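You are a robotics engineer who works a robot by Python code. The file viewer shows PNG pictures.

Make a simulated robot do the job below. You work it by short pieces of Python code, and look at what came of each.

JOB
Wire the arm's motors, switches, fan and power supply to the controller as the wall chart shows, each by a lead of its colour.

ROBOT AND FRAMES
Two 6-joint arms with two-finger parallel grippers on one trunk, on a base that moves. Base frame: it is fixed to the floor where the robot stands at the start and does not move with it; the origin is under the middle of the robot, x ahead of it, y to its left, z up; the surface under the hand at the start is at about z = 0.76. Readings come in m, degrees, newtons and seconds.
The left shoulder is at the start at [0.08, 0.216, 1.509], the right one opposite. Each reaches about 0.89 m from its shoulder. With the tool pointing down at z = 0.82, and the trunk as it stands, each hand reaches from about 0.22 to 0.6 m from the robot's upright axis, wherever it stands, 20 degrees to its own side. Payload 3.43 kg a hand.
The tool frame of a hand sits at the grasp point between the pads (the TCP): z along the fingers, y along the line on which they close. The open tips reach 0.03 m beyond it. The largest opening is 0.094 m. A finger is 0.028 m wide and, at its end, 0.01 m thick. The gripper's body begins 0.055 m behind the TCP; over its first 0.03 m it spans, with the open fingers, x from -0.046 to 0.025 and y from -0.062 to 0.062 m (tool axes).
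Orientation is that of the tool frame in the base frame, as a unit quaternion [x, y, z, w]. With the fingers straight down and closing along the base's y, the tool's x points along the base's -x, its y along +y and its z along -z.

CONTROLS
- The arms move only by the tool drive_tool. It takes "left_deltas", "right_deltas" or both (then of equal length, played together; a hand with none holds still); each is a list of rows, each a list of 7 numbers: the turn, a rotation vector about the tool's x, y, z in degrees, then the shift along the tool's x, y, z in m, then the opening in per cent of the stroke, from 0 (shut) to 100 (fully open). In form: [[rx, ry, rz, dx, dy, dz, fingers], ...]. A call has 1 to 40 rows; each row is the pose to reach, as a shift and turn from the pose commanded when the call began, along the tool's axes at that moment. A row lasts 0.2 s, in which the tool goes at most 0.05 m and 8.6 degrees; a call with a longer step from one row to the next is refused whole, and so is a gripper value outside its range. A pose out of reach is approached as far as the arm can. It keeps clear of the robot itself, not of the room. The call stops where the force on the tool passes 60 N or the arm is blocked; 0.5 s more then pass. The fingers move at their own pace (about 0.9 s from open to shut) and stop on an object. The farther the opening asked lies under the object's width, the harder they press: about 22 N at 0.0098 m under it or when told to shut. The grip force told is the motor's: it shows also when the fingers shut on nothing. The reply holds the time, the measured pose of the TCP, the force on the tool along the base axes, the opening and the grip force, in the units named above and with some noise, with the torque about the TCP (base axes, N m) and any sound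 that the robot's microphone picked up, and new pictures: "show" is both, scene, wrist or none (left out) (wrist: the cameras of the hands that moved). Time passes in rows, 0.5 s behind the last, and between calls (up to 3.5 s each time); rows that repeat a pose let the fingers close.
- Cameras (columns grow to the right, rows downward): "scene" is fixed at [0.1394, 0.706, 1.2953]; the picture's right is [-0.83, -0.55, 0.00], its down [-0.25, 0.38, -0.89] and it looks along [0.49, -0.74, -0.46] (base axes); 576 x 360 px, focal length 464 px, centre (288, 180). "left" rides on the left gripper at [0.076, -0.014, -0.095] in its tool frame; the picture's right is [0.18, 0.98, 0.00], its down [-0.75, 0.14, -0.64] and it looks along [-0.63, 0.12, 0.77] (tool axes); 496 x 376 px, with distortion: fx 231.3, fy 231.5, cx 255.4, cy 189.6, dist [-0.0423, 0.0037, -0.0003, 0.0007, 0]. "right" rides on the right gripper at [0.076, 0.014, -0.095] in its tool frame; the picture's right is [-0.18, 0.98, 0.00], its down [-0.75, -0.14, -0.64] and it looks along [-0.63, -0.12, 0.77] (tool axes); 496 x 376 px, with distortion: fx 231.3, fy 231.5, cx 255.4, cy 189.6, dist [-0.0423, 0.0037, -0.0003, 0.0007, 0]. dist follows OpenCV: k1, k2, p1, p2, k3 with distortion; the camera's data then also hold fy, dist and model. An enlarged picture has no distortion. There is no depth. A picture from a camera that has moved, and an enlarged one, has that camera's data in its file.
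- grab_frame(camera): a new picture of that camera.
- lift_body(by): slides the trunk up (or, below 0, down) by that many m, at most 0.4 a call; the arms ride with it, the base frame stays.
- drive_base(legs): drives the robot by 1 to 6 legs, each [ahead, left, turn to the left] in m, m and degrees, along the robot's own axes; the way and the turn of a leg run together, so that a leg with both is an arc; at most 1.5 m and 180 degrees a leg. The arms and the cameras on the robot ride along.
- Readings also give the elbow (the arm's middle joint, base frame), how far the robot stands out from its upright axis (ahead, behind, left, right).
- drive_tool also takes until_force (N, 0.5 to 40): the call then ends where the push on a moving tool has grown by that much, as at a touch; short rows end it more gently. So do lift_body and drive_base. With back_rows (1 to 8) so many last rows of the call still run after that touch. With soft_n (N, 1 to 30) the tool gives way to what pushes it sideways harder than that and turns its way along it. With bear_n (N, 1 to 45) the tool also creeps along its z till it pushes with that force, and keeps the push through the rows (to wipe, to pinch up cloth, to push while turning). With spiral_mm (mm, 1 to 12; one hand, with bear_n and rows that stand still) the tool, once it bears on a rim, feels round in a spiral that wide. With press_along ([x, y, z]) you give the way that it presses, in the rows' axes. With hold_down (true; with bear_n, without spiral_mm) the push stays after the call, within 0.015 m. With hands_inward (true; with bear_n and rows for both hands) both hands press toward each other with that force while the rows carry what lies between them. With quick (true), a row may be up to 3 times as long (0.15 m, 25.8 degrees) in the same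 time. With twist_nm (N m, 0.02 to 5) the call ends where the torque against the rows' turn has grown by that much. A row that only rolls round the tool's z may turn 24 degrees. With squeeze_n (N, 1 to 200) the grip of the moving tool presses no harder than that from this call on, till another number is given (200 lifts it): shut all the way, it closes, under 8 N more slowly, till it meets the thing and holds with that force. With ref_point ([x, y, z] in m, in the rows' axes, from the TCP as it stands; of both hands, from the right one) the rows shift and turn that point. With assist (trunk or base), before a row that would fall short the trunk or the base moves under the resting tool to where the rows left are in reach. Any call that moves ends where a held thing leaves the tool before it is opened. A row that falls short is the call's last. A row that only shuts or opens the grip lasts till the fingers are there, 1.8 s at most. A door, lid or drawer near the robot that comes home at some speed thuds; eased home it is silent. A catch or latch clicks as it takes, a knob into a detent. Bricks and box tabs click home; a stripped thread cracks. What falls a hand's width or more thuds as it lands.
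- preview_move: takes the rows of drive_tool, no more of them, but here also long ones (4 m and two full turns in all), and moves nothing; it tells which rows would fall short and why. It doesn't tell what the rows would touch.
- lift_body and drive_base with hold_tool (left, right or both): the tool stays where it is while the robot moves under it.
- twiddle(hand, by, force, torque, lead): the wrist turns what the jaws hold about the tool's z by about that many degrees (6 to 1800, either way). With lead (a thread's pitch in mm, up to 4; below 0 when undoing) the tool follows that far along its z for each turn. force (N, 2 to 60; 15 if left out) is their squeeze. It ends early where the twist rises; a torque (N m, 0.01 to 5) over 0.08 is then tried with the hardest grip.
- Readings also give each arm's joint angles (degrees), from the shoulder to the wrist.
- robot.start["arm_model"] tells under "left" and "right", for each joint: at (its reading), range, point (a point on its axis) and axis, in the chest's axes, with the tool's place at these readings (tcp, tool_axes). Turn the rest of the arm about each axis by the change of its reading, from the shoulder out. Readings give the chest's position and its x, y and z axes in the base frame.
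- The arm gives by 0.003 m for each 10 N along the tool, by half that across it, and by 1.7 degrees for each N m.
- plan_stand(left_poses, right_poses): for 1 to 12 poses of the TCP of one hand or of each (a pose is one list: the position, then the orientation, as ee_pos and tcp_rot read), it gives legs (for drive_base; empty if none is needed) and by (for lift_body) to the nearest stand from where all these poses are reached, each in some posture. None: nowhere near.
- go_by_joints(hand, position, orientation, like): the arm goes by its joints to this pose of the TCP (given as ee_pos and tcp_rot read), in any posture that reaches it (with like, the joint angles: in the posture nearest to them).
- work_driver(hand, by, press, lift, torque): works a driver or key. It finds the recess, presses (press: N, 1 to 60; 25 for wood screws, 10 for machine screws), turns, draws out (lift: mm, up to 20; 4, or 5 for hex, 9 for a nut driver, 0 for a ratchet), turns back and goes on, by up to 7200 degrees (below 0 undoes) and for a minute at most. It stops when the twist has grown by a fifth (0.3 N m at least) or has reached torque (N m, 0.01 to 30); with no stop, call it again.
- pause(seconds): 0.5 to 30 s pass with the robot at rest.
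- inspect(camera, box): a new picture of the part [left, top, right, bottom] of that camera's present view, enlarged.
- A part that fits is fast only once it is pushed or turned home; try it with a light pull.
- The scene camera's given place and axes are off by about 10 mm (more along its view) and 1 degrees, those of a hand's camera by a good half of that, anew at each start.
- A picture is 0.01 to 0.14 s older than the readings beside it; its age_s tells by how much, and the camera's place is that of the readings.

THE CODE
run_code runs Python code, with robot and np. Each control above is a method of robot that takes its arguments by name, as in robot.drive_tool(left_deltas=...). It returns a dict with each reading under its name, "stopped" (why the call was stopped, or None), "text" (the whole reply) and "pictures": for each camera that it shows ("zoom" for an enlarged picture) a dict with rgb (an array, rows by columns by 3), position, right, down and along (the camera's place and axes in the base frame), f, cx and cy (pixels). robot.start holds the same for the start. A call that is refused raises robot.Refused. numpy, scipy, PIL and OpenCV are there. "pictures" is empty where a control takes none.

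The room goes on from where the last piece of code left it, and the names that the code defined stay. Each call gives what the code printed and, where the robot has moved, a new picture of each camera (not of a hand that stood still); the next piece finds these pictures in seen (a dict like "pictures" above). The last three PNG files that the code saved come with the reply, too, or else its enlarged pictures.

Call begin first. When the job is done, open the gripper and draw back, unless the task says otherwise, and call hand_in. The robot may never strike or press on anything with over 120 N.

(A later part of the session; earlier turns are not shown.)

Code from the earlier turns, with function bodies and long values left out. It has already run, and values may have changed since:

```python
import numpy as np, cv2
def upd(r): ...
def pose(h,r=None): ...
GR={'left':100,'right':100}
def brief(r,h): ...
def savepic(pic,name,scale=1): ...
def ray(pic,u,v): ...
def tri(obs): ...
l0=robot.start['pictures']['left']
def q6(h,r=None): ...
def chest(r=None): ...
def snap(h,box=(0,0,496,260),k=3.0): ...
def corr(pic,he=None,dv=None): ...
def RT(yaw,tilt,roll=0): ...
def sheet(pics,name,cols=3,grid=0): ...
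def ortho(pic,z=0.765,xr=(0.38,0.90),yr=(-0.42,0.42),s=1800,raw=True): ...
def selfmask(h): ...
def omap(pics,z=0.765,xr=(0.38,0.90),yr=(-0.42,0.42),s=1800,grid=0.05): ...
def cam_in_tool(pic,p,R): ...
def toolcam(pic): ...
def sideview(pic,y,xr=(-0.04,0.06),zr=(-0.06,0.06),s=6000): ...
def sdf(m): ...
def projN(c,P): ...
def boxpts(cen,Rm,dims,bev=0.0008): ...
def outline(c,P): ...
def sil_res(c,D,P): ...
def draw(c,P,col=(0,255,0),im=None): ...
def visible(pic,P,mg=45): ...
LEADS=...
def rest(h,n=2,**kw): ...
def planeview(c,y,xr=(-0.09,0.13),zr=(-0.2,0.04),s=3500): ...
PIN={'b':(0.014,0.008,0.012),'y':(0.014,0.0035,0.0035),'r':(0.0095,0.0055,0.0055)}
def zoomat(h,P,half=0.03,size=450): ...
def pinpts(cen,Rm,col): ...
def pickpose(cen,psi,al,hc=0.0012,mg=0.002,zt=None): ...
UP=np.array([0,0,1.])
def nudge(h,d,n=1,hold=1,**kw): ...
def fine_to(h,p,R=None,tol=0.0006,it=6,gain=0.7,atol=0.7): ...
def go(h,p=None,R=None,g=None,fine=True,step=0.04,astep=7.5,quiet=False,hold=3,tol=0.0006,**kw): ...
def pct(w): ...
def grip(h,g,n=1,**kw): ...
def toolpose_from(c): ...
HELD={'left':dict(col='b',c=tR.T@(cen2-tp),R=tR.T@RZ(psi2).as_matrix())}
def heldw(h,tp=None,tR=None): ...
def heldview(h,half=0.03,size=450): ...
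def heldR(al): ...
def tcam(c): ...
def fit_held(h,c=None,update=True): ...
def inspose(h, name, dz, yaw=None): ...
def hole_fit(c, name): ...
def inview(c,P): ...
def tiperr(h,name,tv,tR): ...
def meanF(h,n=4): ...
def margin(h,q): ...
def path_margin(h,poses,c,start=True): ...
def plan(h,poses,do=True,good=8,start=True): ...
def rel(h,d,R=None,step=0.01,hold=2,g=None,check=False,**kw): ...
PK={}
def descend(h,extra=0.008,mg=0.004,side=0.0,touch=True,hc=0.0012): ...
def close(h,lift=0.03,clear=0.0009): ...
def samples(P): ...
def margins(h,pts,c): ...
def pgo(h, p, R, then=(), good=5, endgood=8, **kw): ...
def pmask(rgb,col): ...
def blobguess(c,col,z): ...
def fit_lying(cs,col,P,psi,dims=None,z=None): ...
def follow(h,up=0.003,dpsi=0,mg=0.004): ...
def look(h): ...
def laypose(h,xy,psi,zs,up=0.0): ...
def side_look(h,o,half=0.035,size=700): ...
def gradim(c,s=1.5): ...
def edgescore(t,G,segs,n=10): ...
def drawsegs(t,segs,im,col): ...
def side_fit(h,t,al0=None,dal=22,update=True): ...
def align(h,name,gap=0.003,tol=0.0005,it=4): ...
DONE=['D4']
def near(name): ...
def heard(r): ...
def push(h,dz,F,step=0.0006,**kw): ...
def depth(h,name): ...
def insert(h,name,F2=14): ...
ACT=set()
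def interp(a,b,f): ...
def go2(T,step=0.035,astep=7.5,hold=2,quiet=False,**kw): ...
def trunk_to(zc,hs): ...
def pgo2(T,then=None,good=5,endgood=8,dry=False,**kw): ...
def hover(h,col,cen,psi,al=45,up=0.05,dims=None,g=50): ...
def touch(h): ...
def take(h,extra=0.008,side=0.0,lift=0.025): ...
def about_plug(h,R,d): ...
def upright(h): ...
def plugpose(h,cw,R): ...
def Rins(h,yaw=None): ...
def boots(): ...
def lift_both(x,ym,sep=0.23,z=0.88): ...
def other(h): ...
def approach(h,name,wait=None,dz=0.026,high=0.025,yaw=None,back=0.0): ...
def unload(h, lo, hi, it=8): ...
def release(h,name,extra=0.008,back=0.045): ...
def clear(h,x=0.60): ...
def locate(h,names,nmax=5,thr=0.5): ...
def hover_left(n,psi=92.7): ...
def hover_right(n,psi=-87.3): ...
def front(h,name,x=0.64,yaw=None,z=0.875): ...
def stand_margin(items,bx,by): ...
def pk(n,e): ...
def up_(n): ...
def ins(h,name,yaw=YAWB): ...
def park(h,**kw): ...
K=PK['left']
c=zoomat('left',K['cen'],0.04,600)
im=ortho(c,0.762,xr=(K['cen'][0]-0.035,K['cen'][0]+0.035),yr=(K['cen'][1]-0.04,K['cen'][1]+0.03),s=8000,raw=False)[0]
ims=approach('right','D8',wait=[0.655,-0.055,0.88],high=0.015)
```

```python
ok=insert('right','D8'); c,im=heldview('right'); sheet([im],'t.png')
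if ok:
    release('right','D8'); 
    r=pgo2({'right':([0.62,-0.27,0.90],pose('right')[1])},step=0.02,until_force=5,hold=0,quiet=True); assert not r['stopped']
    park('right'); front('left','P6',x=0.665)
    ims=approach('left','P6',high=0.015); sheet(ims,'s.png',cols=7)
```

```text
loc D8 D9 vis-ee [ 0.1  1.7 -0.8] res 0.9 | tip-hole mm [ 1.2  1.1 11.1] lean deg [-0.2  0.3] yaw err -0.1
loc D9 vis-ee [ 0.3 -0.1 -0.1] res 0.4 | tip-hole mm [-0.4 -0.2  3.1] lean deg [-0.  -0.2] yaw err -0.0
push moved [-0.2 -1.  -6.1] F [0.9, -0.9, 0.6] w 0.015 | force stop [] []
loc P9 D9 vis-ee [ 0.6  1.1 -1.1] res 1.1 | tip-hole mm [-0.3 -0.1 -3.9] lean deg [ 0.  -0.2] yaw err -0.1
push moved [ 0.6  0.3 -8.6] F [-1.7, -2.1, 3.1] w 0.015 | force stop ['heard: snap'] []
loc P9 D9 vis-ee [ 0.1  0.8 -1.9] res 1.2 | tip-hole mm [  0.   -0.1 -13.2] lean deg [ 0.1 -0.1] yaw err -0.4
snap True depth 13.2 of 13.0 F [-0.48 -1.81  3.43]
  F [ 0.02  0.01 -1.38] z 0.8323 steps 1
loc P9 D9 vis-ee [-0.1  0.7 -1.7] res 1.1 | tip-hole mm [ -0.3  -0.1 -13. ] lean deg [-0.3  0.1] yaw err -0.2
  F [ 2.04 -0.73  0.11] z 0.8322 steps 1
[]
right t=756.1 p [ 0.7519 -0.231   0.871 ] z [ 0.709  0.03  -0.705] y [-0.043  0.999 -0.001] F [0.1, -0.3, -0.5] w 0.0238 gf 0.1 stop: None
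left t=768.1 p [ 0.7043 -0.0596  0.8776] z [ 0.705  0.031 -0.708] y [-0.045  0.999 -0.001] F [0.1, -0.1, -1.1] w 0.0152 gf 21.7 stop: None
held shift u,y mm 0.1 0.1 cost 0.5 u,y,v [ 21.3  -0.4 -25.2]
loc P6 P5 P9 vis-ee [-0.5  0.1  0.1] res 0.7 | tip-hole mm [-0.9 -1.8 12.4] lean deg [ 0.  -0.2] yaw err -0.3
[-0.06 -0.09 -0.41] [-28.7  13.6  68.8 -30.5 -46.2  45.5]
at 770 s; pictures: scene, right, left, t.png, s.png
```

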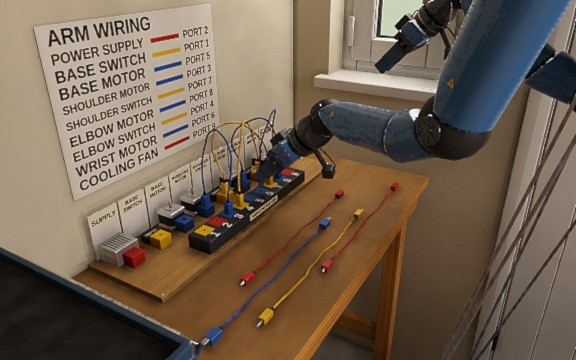

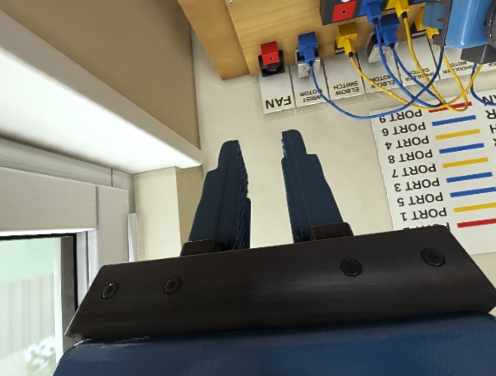

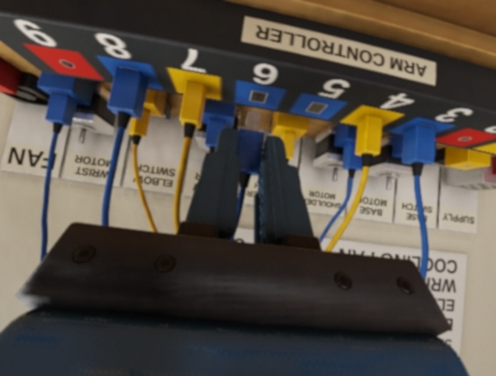

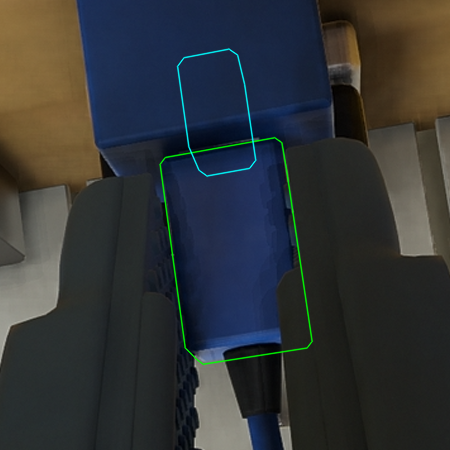

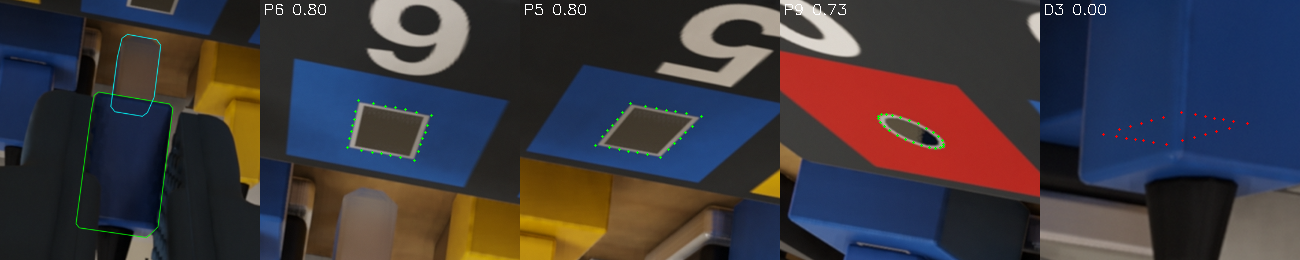

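```python
_al=align
def align(h,name,gap=None,**k): return _al(h,name,gap=(0.0055 if HELD[h]['col']=='b' else 0.004) if gap is None else gap,**k)
ok=insert('left','P6'); c,im=heldview('left'); sheet([im],'t.png')
if ok:
    release('left','P6',extra=0.007); clear('left'); park('left')
    GR['right']=50; ims=hover_right(4); sheet(ims,'s.png')
```

```text
loc P6 P5 P9 P2 vis-ee [-0.5  0.1  0. ] res 0.7 | tip-hole mm [-0.9 -1.8 12.3] lean deg [ 0.  -0.2] yaw err -0.3
loc P6 P5 P9 vis-ee [0.5 0.3 0. ] res 0.9 | tip-hole mm [ 0.3 -0.3  5.8] lean deg [-0.  -0.2] yaw err -0.3
push moved [  1.1   1.1 -12.6] F [1.7, 0.2, 0.4] w 0.0152 | force stop [] []
loc P5 P9 P2 vis-ee [-0.9 -0.7 -1. ] res 1.0 | tip-hole mm [ 0.2 -0.1 -7.8] lean deg [ 0.2 -0.1] yaw err -0.2
push moved [-1.3 -0.8 -6.9] F [1.0, 0.4, 2.4] w 0.0152 | force stop ['heard: snap'] []
loc P5 P9 vis-ee [0.1 0.  0.2] res 0.7 | tip-hole mm [  0.2  -0.  -13.3] lean deg [ 0.4 -0.2] yaw err 0.2
snap True depth 13.3 of 13.0 F [-0.98 -0.78  3.81]
  F [-0.23 -1.24 -1.75] z 0.8359 steps 1
loc P5 P9 vis-ee [ 0.1 -0.1  0.3] res 0.6 | tip-hole mm [  0.   -0.  -13.3] lean deg [-0. -0.] yaw err 0.1
  F [-0.93 -0.09  0.05] z 0.8359 steps 1
[]
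left t=791.5 p [ 0.6722 -0.0642  0.8772] z [ 0.705  0.038 -0.708] y [-0.051  0.999  0.003] F [0.3, 0.3, -0.9] w 0.0233 gf 0.1 stop: None
trunk 1.3777 None
right t=804.4 p [ 0.5961 -0.1822  0.8426] z [ 0.032 -0.706 -0.707] y [-0.999 -0.042 -0.002] F [0.9, -0.2, -0.4] w 0.0468 gf 0.1 stop: None
plug at [ 0.5959 -0.2054  0.7665] psi -87.8 res 0.08
  plug in tool u,y,v [ 22.4  -0.4 -76.2] hand psi -87.4
at 804 s; pictures: scene, right, left, t.png, s.png
```

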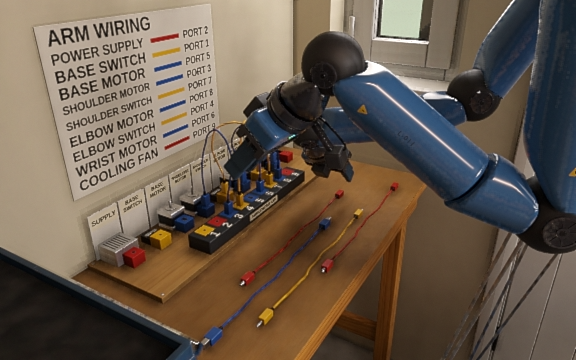

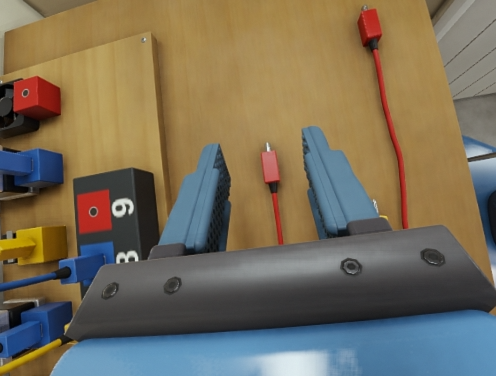

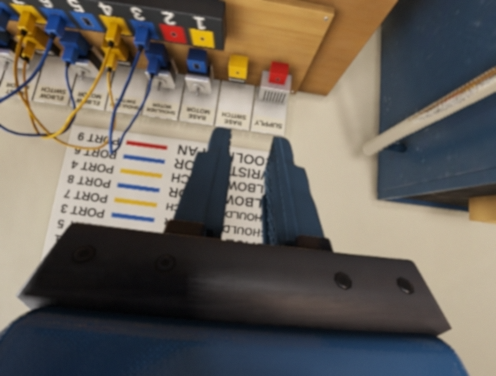

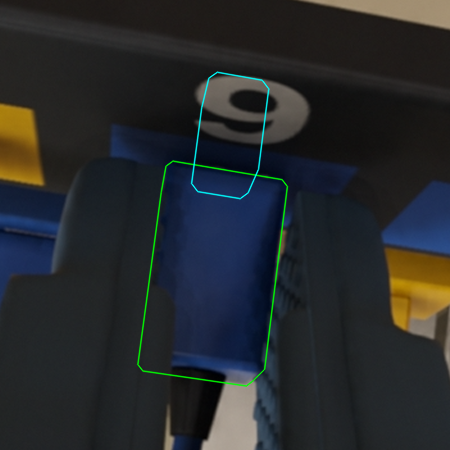

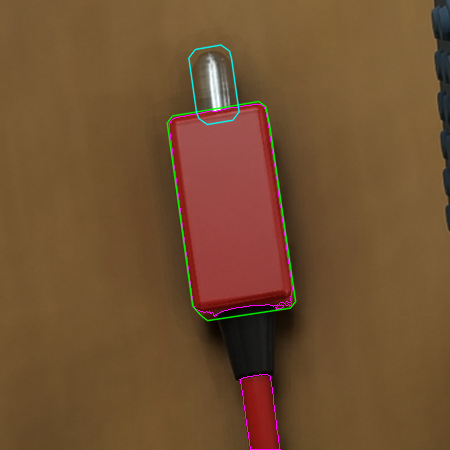

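```python
ims=take('right'); upright('right')
GR['left']=50
ims=ims[1:]+hover_left(4); ims+=take('left')[1:]; sheet(ims,'s.png',cols=3)
lift_both(0.61,-0.18,sep=0.21)
sheet([fit_held('left'),fit_held('right')],'t.png',cols=4)
```

```text
plug at [ 0.597  -0.2045  0.7665] psi -87.6 res 0.05
  plug in tool u,y,v [ 22.3  -0.3 -45.2]
plug at [ 0.5968 -0.2045  0.7665] psi -87.6 res 0.09
  plug in tool u,y,v [ 22.    0.5 -28.7]
touch True [ 0.5952 -0.1812  0.791 ] [-0.9, 0.3, 1.0] []
plug at [ 0.5955 -0.2047  0.7665] psi -87.4 res 0.08
al 44.7 u,y,v [ 23.    0.3 -24.4] v by touch -24.6 by readings -25.2
width 0.012 22.1 [0.12, 0.05, 0.19]
right t=814.1 p [ 0.5942 -0.1817  0.8183] z [ 0.02  -0.711 -0.703] y [-0.999 -0.035  0.007] F [0.2, -0.3, -0.5] w 0.012 gf 22.0 stop: None
held shift u,y mm 0.3 -0.2 cost 2.2 u,y,v [ 23.3   0.5 -24.9]
right t=816.0 p [ 0.596  -0.1896  0.8379] z [ 0.003  0.003 -1.   ] y [-0.999 -0.042 -0.003] F [-0.3, 0.3, 0.0] w 0.012 gf 22.0 stop: None
trunk 1.447 None
trunk 1.4026 None
left t=824.1 p [0.5864 0.1551 0.8427] z [-0.032  0.711 -0.702] y [0.999 0.051 0.006] F [0.0, 0.2, 0.0] w 0.0467 gf 0.1 stop: None
plug at [0.5834 0.1776 0.7665] psi 92.6 res 0.14
  plug in tool u,y,v [ 21.1   1.9 -76. ] hand psi 92.8
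plug at [0.5832 0.1774 0.7665] psi 92.7 res 0.12
  plug in tool u,y,v [ 20.9  -1.6 -43.8]
plug at [0.583  0.1785 0.7665] psi 93.0 res 0.08
  plug in tool u,y,v [ 21.8  -0.3 -29.3]
touch True [0.584  0.1551 0.7914] [0.0, 0.4, 1.1] []
plug at [0.5828 0.1771 0.7665] psi 93.0 res 0.07
al 45.3 u,y,v [ 22.    0.3 -25.4] v by touch -24.7 by readings -25.6
width 0.0119 21.6 [-0.01, -0.26, 0.06]
left t=834.1 p [0.5848 0.1542 0.8171] z [-0.035  0.702 -0.712] y [0.999 0.051 0.001] F [0.4, -0.6, -0.5] w 0.0119 gf 22.7 stop: None
held shift u,y mm 0.5 0.0 cost 3.5 u,y,v [ 22.5  -0.6 -25.2]
boots 0.27835192444735984
left t=839.7 p [ 0.5839 -0.0769  0.9039] z [ 0.713  0.028 -0.701] y [-0.048  0.999 -0.009] F [0.4, 0.8, 0.4] w 0.0119 gf 21.7 stop: None
right t=839.7 p [ 0.5841 -0.285   0.9027] z [ 0.702  0.037 -0.711] y [-0.052  0.999  0.   ] F [-0.2, 0.6, -1.2] w 0.012 gf 21.8 stop: None
boots 0.20913258526157838
held shift u,y mm 0.3 0.0 cost 3.7 u,y,v [ 22.8  -0.6 -25.2]
held shift u,y mm -0.0 -0.1 cost 23.9 u,y,v [ 23.3   0.4 -24.9]
at 840 s; pictures: scene, right, left, s.png, t.png
```

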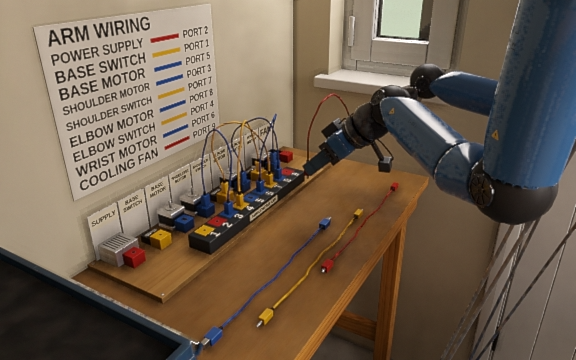

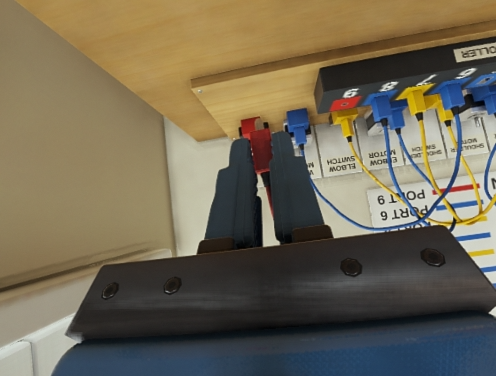

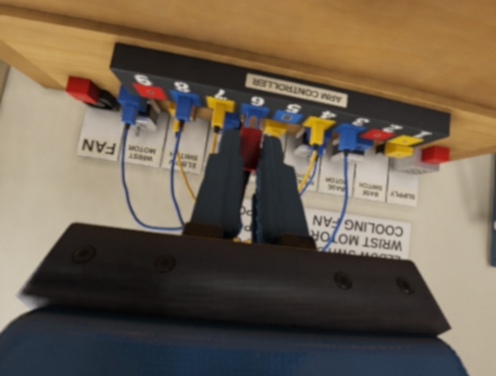

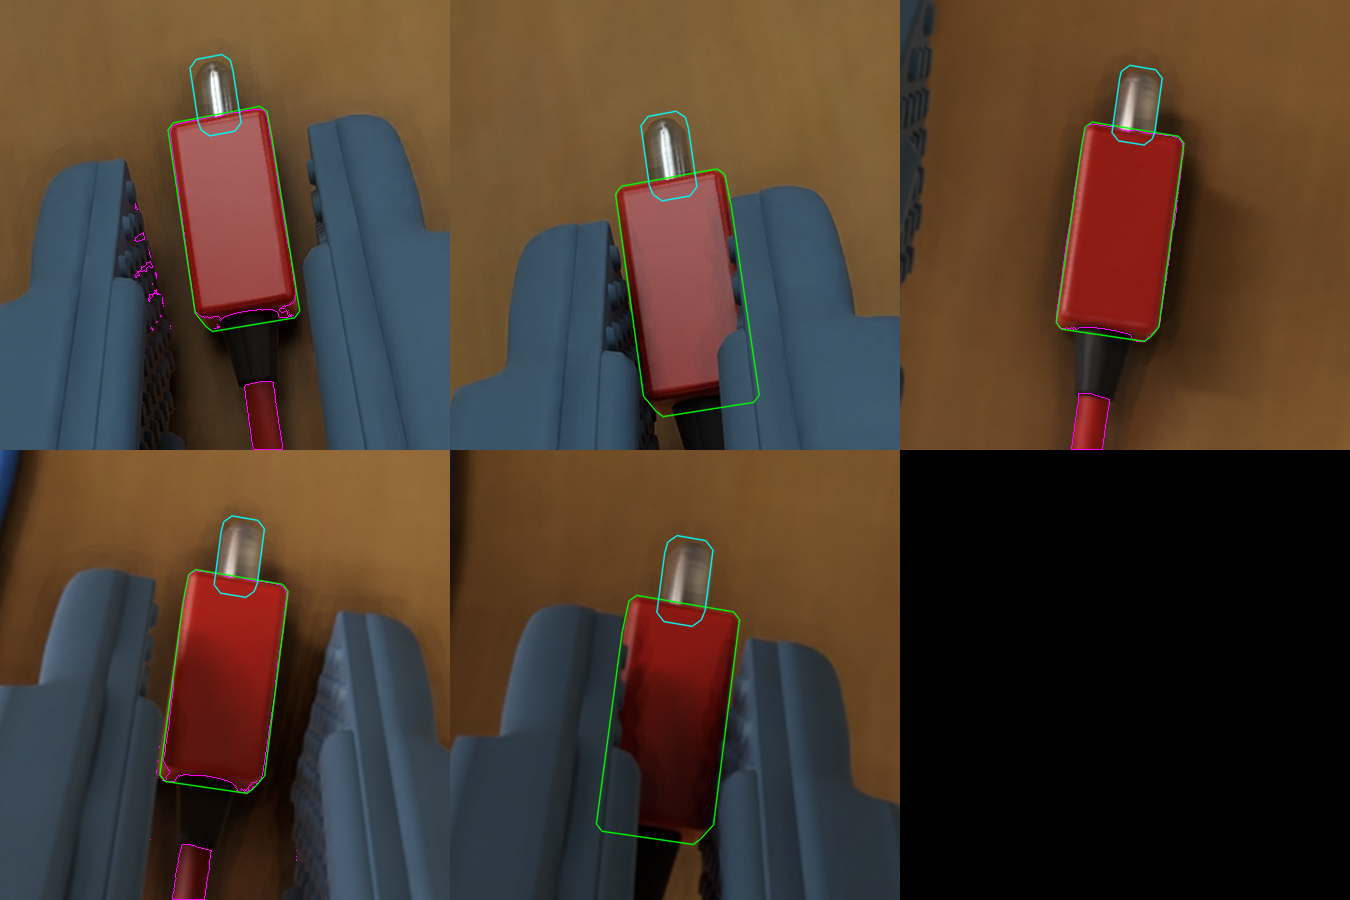

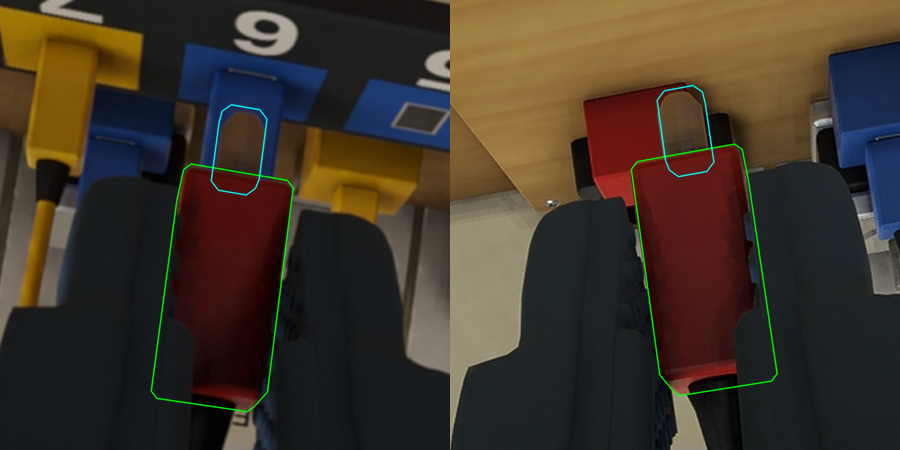

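```python
ims=approach('right','D9',wait=[0.655,-0.13,0.88],high=0.015,dz=0.022); sheet(ims,'s.png',cols=7)
ok=insert('right','D9'); c,im=heldview('right'); sheet([im],'t.png')
```

```text
right t=848.5 p [ 0.7881 -0.2968  0.8713] z [ 0.701  0.03  -0.713] y [-0.043  0.999 -0.   ] F [0.4, -0.5, 0.6] w 0.012 gf 22.1 stop: None
left t=848.5 p [ 0.6314 -0.1305  0.9025] z [ 0.707  0.038 -0.707] y [-0.048  0.999  0.006] F [0.3, -0.2, -0.2] w 0.0119 gf 22.2 stop: None
boots 0.23538257813603056
held shift u,y mm 0.1 0.2 cost 3.9 u,y,v [ 23.4   0.6 -24.9]
loc D9 vis-ee [ 0.3  1.2 -0.5] res 0.7 | tip-hole mm [0.1 0.5 9.8] lean deg [-0.2  0.1] yaw err 0.1
[ 0.11  0.26 -0.27] [  1.4  18.9  64.7   4.9 -39.2  -6.9]
loc D9 vis-ee [ 0.3  1.1 -0.5] res 0.7 | tip-hole mm [0.1 0.5 9.7] lean deg [-0.2  0.1] yaw err 0.1
loc D9 vis-ee [-0.1  1.3 -1.9] res 1.2 | tip-hole mm [0.7 0.5 4.9] lean deg [-0.2  0.1] yaw err 0.2
loc D9 vis-ee [-0.3  1.1 -1.4] res 1.6 | tip-hole mm [-0.9 -0.1  3.9] lean deg [-0.2  0.2] yaw err 0.1
loc D9 vis-ee [ 0.2  1.  -1.2] res 0.8 | tip-hole mm [1.3 0.5 3.2] lean deg [-0.1  0.1] yaw err 0.1
push moved [-0.4  0.  -6.4] F [0.2, 0.4, 0.8] w 0.012 | force stop [] []
loc  vis-ee [-0.1  0.  -0.7] res 0.0 | tip-hole mm [ 0.9 -0.4 -2.6] lean deg [0.2 0.1] yaw err 0.1
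NOT IN
at 858 s; pictures: scene, right, left, s.png, t.png
```

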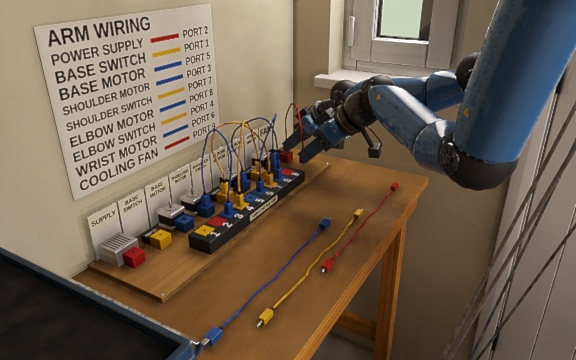

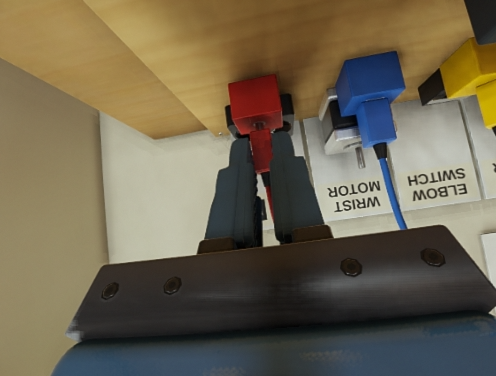

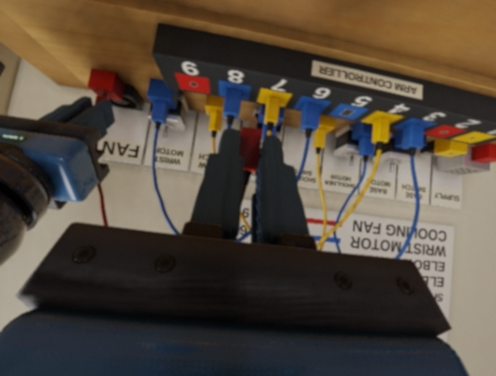

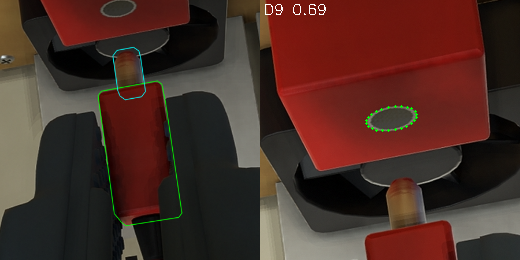

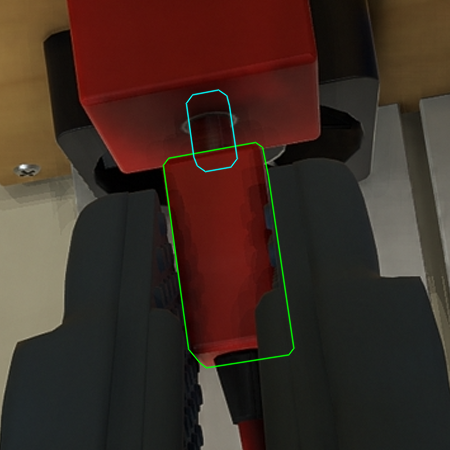

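```python
r=push('right',0.015,14); print(meanF('right')); d=depth('right','D9'); c,im=heldview('right'); sheet([im],'t.png')
```

```text
push moved [-0.6 -1.4 -7. ] F [0.9, -1.5, 0.4] w 0.012 | force stop ['heard: snap'] []
[-0.27 -0.5   3.94]
loc  vis-ee [ 0.   0.7 -0.1] res 0.0 | tip-hole mm [ 0.6 -1.1 -8.9] lean deg [ 0.5 -0.1] yaw err -0.0
at 865 s; pictures: scene, right, t.png
```

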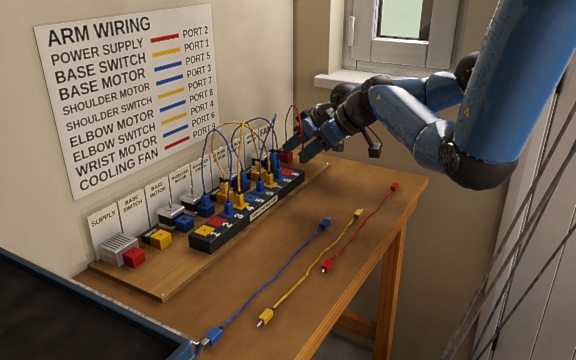

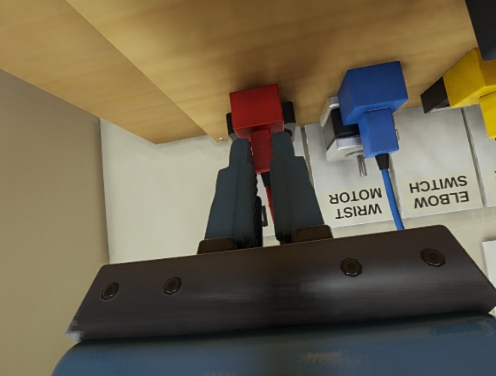

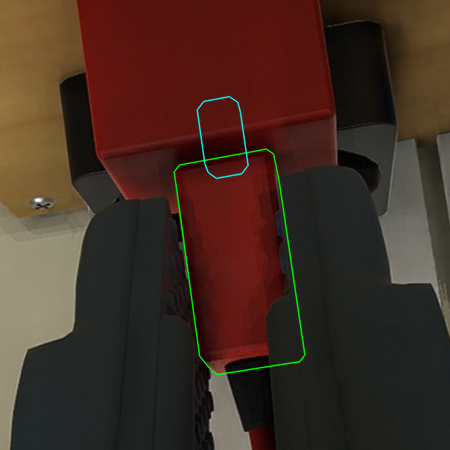

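```python
def release(h,name,extra=0.008,back=0.045):
    z0=pose(h)[0][2]; F=unload(h,-4.0,-1.2); dz=pose(h)[0][2]-z0; print('  rose %.1f mm under %.1f N'%(dz*1e3,F[2])); unload(h,-1.5,2.5)
    if dz>0.002 or F[2]>-1.0: raise RuntimeError('not fast')
    grip(h,pct(HELD[h]['dims'][1]+extra),n=3); DONE.append(name); ACT.discard(h)
    p,R=pose(h); r=rel(h,-back*R.apply([0,0,1])+0.008*UP,step=0.01,until_force=5); print(heard(r)); brief(r,h)
def insert(h,name,F2=14):
    e,ims=align(h,name); pl=PIN[HELD[h]['col']][0]; z0=pose(h)[0][2]-e[2]
    r=push(h,e[2]+pl+0.003,5); snap_=bool(heard(r)); d=(depth(h,name)+z0-pose(h)[0][2])/2
    if d<0.0022: print('NOT IN',d); return False
    r=push(h,max(pl-d,0)+0.008,F2); snap_=snap_ or bool(heard(r)); F=meanF(h); d=depth(h,name); print('snap',snap_,'depth %.1f of %.1f'%(d*1e3,pl*1e3),'F',F)
    return snap_
release('right','D9')
r=pgo2({'right':([0.60,-0.32,0.90],pose('right')[1])},step=0.02,until_force=5,hold=0,quiet=True); assert not r['stopped']
r=pgo2({'right':([0.48,-0.33,0.98],RT(0,42))},until_force=5,hold=0,quiet=True); assert not r['stopped']
ACT.add('right'); 
front('left','P9',x=0.665)
ims=approach('left','P9',high=0.015,dz=0.022); sheet(ims,'s.png',cols=7); ACT.discard('right')
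```

```text
F [ 0.88  1.63 -2.3 ] z 0.8334 steps 2
  rose 0.3 mm under -2.3 N
  F [-0.27  0.47  0.62] z 0.8333 steps 1
[]
right t=874.2 p [ 0.7553 -0.2996  0.8728] z [ 0.705  0.035 -0.708] y [-0.051  0.999 -0.002] F [0.1, -0.7, -0.6] w 0.0211 gf 0.0 stop: None
left t=893.2 p [ 0.7094 -0.1832  0.8739] z [ 0.709  0.034 -0.705] y [-0.048  0.999 -0.   ] F [0.5, 0.3, 0.4] w 0.0119 gf 21.8 stop: None
boots 0.2974443812844653
held shift u,y mm -0.3 0.2 cost 3.4 u,y,v [ 22.5  -0.4 -25.2]
loc P9 P5 vis-ee [ 0.2  1.1 -1.2] res 1.3 | tip-hole mm [ 0.9 -0.1 12. ] lean deg [-0.3 -0.2] yaw err 0.0
[ 0.06 -0.03 -0.07] [-40.3  27.1  52.9 -38.7 -50.8  60.2]
at 895 s; pictures: scene, right, left, s.png
```

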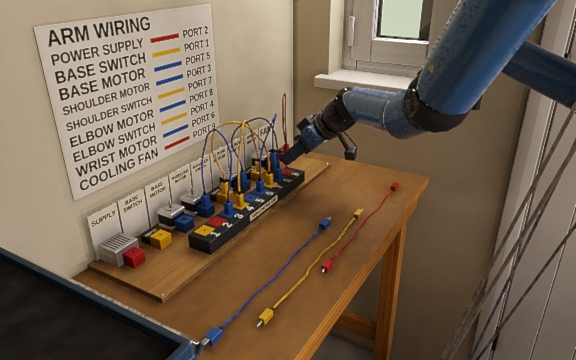

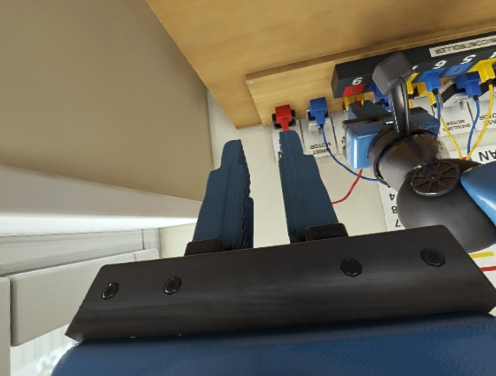

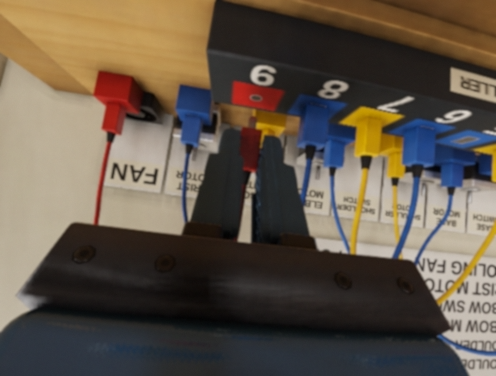

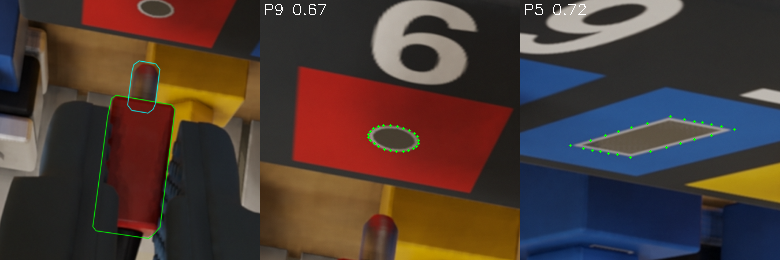

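```python
ok=insert('left','P9'); c,im=heldview('left'); sheet([im],'t.png')
if ok:
    release('left','P9'); clear('left'); park('left'); park('right')
items=[pk(5,2),pk(5,1)+up_(5),ins('left','D3'),ins('right','P5'),pk(7,2),pk(7,1)+up_(7),ins('left','D2'),ins('right','P1'),pk(8,2),pk(8,1)+up_(8),ins('left','D1'),ins('right','P2')]
for bx,by in[(0.1,-0.08),(0.1,0),(0.1,0.04)]: print(bx,by,[m for m,z in stand_margin(items,bx,by)])
```

```text
loc P9 P5 vis-ee [ 0.2  1.1 -1.2] res 1.3 | tip-hole mm [ 0.9 -0.1 12. ] lean deg [-0.3 -0.2] yaw err 0.0
loc P9 P5 vis-ee [-0.5  0.3 -0.5] res 0.8 | tip-hole mm [-0.7 -0.2  3.9] lean deg [-0.2 -0.1] yaw err 0.0
loc P9 P5 vis-ee [-0.4  0.3 -0.8] res 1.3 | tip-hole mm [0.4 0.3 4.5] lean deg [0.3 0.2] yaw err -0.0
push moved [-2.6  1.  -8.2] F [0.6, -0.8, 1.6] w 0.0119 | force stop [] []
loc P5 vis-ee [ 1.4 -0.7 -0.8] res 0.5 | tip-hole mm [-0.1  0.  -3.5] lean deg [ 0.7 -0.1] yaw err -0.2
push moved [ 2.8  0.1 -6.1] F [-0.3, 2.0, 13.2] w 0.0119 | None ['heard: snap'] []
loc P5 vis-ee [-1.  -0.1 -1.6] res 1.2 | tip-hole mm [  0.5   0.7 -10.3] lean deg [ 1.  -0.2] yaw err 0.0
snap True depth 10.3 of 9.5 F [-0.8   2.14 13.86]
  F [ 0.09 -0.71 -1.44] z 0.8381 steps 4
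  rose -0.3 mm under -1.4 N
  F [-0.77  0.62  0.52] z 0.8381 steps 1
[]
left t=919.9 p [ 0.6762 -0.1826  0.8771] z [ 0.71   0.034 -0.703] y [-0.048  0.999 -0.   ] F [-0.2, -0.4, 1.2] w 0.021 gf 0.1 stop: None
0.1 -0.08 [-4, 23, 38, 36, 3, 23, 38, 17, 18, 9, 37, 24]
0.1 0 [4, 22, 37, 42, 10, 16, 38, 29, 25, 3, 39, 33]
0.1 0.04 [8, 18, 35, 42, 15, 13, 38, 33, 29, -3, 39, 37]
at 928 s; pictures: scene, right, left, t.png
```

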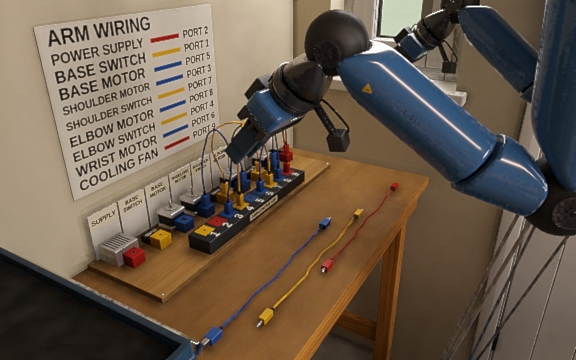

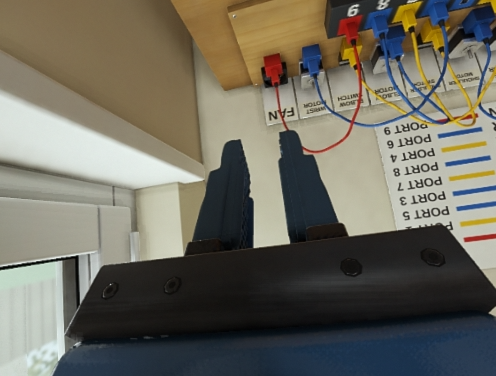

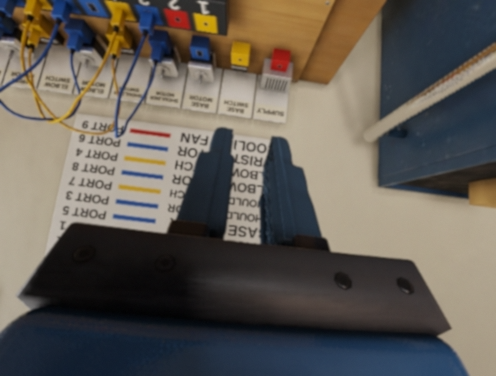

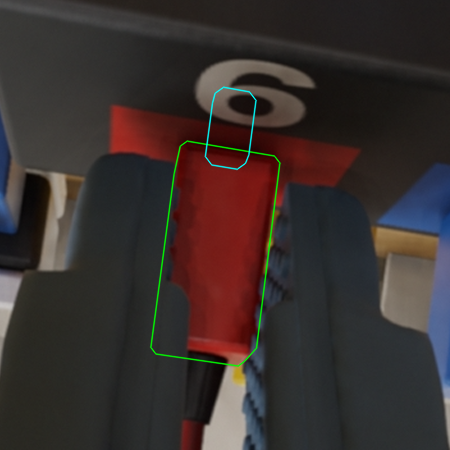

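```python
pl=dict(seen['left']); pl['hand']='left'; pl=corr(pl); l0c=dict(l0); l0c['hand']='left'; l0c=corr(l0c)
GR['left']=100
go2({'left':([0.46,0.24,1.02],RT(40,35))})
pb=snap('left',k=2); savepic(pb,'a.png'); pb=corr(pb)
savepic(pl,'b.png',2)
```

```text
left t=929.2 p [0.4579 0.2406 1.0226] z [ 0.444  0.366 -0.818] y [-0.646  0.764 -0.009] F [0.7, 0.1, -0.1] w 0.0939 gf 0.1 stop: None
at 929 s; pictures: scene, left, a.png, b.png
```

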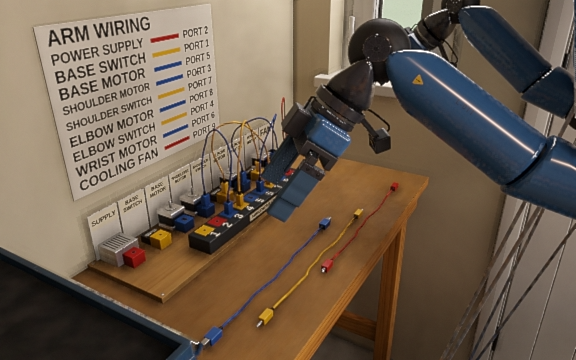

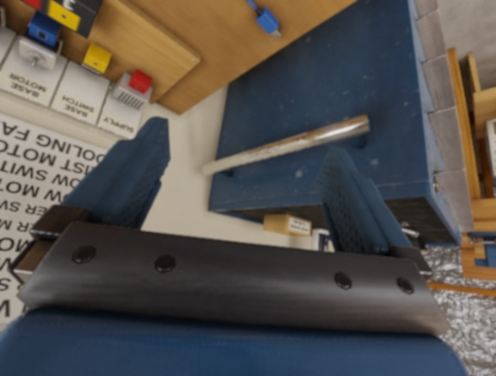

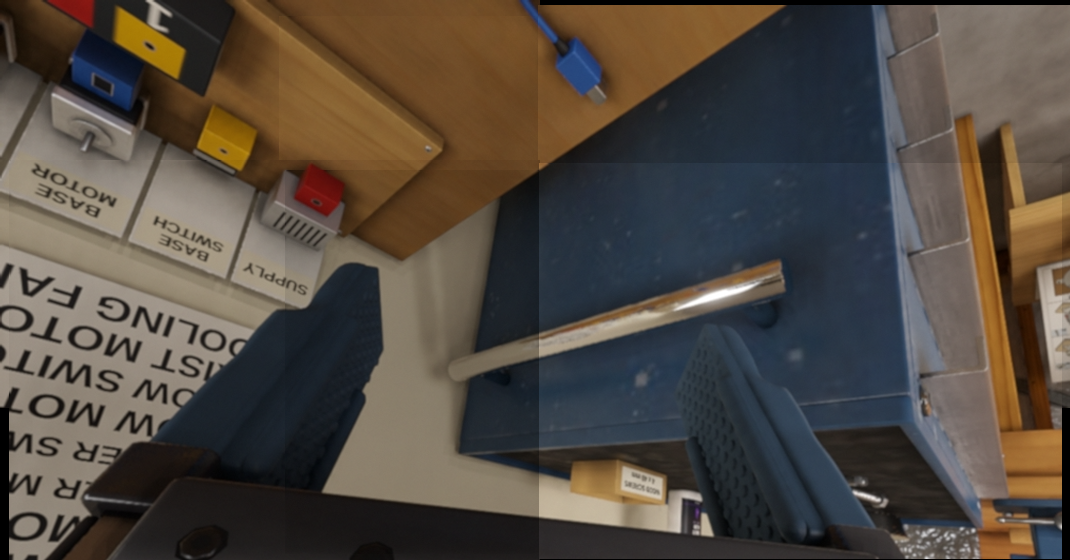

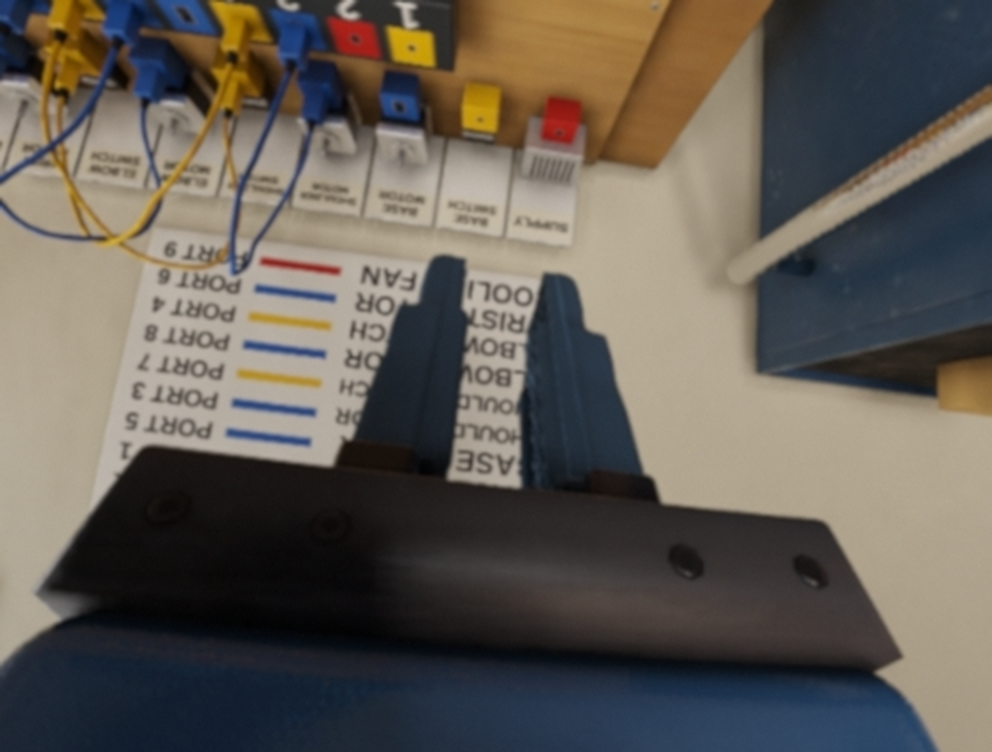

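```python
print('handle far',tri([(pb,455,370),(pl,369,136),(l0c,364,173)]))
print('top far corner',tri([(pb,458,453),(pl,379,186)]))
for y in(0.42,0.45,0.48,0.52):
    o,d=ray(pb,782,276); a=o+d*(y-o[1])/d[1]; o,d=ray(pb,905,425); b=o+d*(y-o[1])/d[1]; print(y,'handle near',np.round(a,3),'top near',np.round(b,3))
```

```text
handle far (array([0.6649121 , 0.37025061, 0.95025275]), [0.0182, 0.0105, 0.0262])
top far corner (array([0.89494225, 0.53679066, 0.95927963]), [0.0007, 0.0007])
0.42 handle near [0.45  0.42  0.894] top near [0.399 0.42  0.989]
0.45 handle near [0.458 0.45  0.875] top near [0.401 0.45  0.981]
0.48 handle near [0.466 0.48  0.856] top near [0.403 0.48  0.973]
0.52 handle near [0.477 0.52  0.831] top near [0.406 0.52  0.963]
at 929 s; pictures: none, as the robot has not moved
```

```python
GR['left']=50; c=chest()[0]
go2({'left':([0.52,0.19,c[2]-0.35],RT(0,42))},quiet=True)
r=upd(robot.drive_base(legs=[[0,0.12,0]])); print(r['stopped'],r['robot x, y, heading'],r['stands out'],heard(r))
GR['right']=50; ims=hover_right(5); ims=take('right')[1:]; upright('right')
pgo2({'left':([0.54,0.29,0.91],RT(-45,0))},quiet=True)
ims+=hover('left','b',LEADS[5][1],92.7); sheet(ims,'s.png',cols=3)
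```

```text
None [0.1, 0.0446, -0.4] [0.47, 0.377, 0.353, 0.354] []
trunk 1.447 None
trunk 1.4036 None
right t=941.2 p [ 0.558  -0.0379  0.843 ] z [ 0.027 -0.706 -0.708] y [-0.999 -0.039  0.001] F [0.1, 0.5, 0.0] w 0.0468 gf 0.0 stop: None
plug at [ 0.5572 -0.0636  0.7662] psi -87.1 res 0.06
  plug in tool u,y,v [ 25.7  -0.8 -75.6] hand psi -87.8
plug at [ 0.557  -0.0619  0.7662] psi -86.9 res 0.09
  plug in tool u,y,v [ 23.2   0.4 -43.3]
plug at [ 0.5583 -0.062   0.7662] psi -87.0 res 0.11
  plug in tool u,y,v [ 21.8   0.7 -29.9]
touch True [ 0.5565 -0.0425  0.7908] [1.0, -1.4, 0.6] []
plug at [ 0.5567 -0.0633  0.7662] psi -86.9 res 0.14
al 44.7 u,y,v [ 21.5   0.2 -24.7] v by touch -24.8 by readings -24.9
width 0.0149 21.8 [0.43, 0.2, 0.4]
right t=950.9 p [ 0.5564 -0.0414  0.8166] z [ 0.041 -0.709 -0.704] y [-0.998 -0.057 -0.001] F [-0.3, 0.6, 0.2] w 0.0149 gf 22.3 stop: None
held shift u,y mm -0.0 -0.3 cost 1.1 u,y,v [ 21.5   0.4 -24.9]
right t=952.8 p [ 0.5579 -0.0478  0.8362] z [ 0.001  0.001 -1.   ] y [-0.999 -0.051 -0.001] F [-0.4, -0.3, 0.6] w 0.0149 gf 21.9 stop: None
trunk 1.4512 None
left t=959.0 p [0.5394 0.3055 0.8415] z [-0.036  0.706 -0.707] y [ 0.999  0.043 -0.008] F [0.8, 0.5, 0.2] w 0.0471 gf 0.0 stop: None
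plug at [0.5391 0.3212 0.7662] psi 92.8 res 0.09
  plug in tool u,y,v [ 14.6  -1.6 -74. ] hand psi 93.2
at 959 s; pictures: scene, right, left, s.png
```

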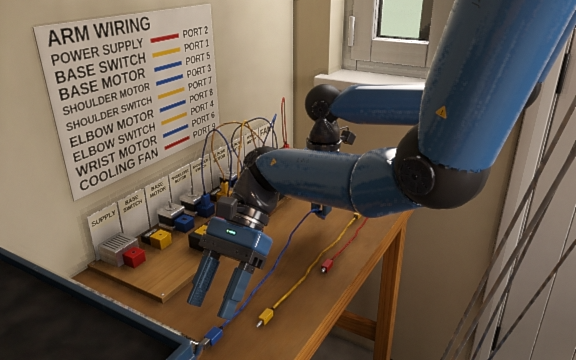

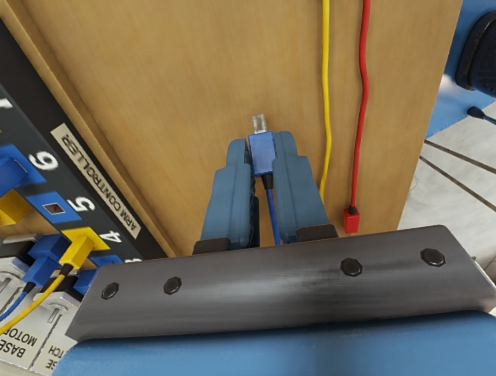

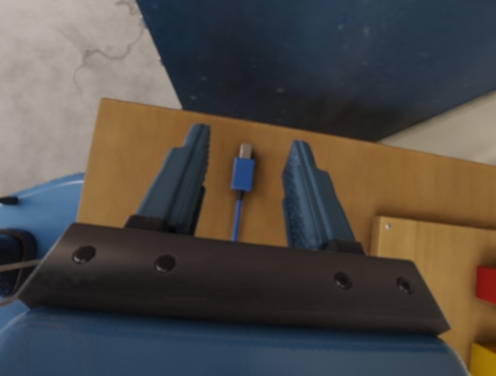

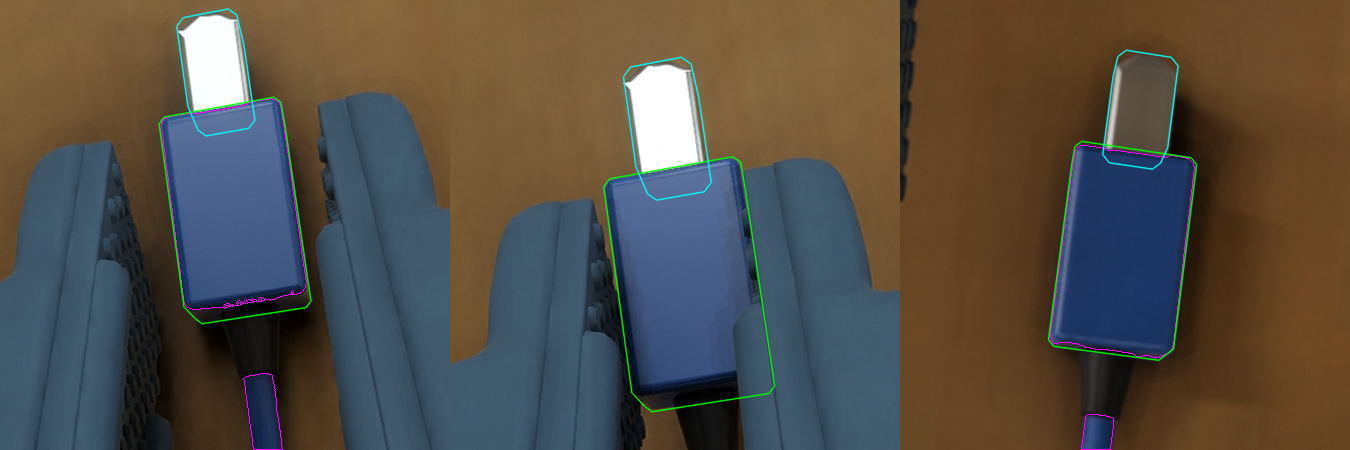

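```python
ims=take('left')[1:]
lift_both(0.61,0.04,sep=0.21)
ims+=[fit_held('left'),fit_held('right')]; sheet(ims,'t.png',cols=4)
pgo2({'left':plugpose('left',[0.66,0.125,0.875],Rins('left')),'right':plugpose('right',[0.62,-0.06,0.88],Rins('right'))},quiet=True)
ims=approach('left','D3',wait=[0.645,-0.05,0.88],high=0.015); sheet(ims,'s.png',cols=7)
```

```text
plug at [0.5393 0.3215 0.7662] psi 92.9 res 0.10
  plug in tool u,y,v [ 23.1  -0.7 -45.9]
plug at [0.54   0.3204 0.7662] psi 92.9 res 0.23
  plug in tool u,y,v [ 21.7   0.4 -29.4]
touch True [0.5412 0.2978 0.7916] [1.0, -0.2, 1.0] []
plug at [0.5405 0.3204 0.7662] psi 93.8 res 0.27
al 45.0 u,y,v [ 22.7  -0.5 -26.5] v by touch -24.9 by readings -26.6
width 0.0148 22.4 [0.11, 0.05, 0.2]
left t=968.6 p [0.5425 0.2982 0.8163] z [-0.035  0.706 -0.707] y [0.999 0.051 0.001] F [-0.3, -0.3, 0.4] w 0.0148 gf 21.6 stop: None
held shift u,y mm -0.3 0.4 cost 2.3 u,y,v [ 22.4  -0.2 -25.7]
boots 0.27770743333801673
left t=973.8 p [0.5825 0.1416 0.9036] z [ 0.71   0.027 -0.704] y [-0.043  0.999 -0.005] F [-1.2, 0.1, -0.1] w 0.0148 gf 22.0 stop: None
right t=973.8 p [ 0.5847 -0.0661  0.9006] z [ 0.705  0.036 -0.708] y [-0.055  0.998 -0.003] F [0.2, -0.7, -0.1] w 0.0149 gf 22.2 stop: None
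boots 0.20806288909966045
held shift u,y mm -0.0 -0.2 cost 2.9 u,y,v [ 22.4  -0.4 -25.7]
held shift u,y mm -0.0 0.1 cost 21.1 u,y,v [ 21.5   0.5 -24.9]
trunk 1.426 None
left t=982.0 p [0.7662 0.1198 0.8727] z [ 0.705  0.038 -0.708] y [-0.051  0.999  0.003] F [-0.2, -0.1, 0.3] w 0.0148 gf 21.9 stop: None
right t=982.0 p [ 0.6193 -0.0518  0.9033] z [ 0.698  0.031 -0.716] y [-0.045  0.999 -0.001] F [0.1, 0.2, -0.7] w 0.0149 gf 22.1 stop: None
boots 0.23276722029915828
held shift u,y mm -0.0 0.1 cost 2.0 u,y,v [ 22.4  -0.3 -25.7]
loc D3 D2 D1 vis-ee [ 0.9  0.8 -0.5] res 0.7 | tip-hole mm [ 0.3  0.3 12.7] lean deg [-0.4 -0.2] yaw err -0.3
[-0.3   0.1  -0.14] [-18.   20.3  59.1 -23.  -39.   33.2]
at 984 s; pictures: scene, right, left, t.png, s.png
```

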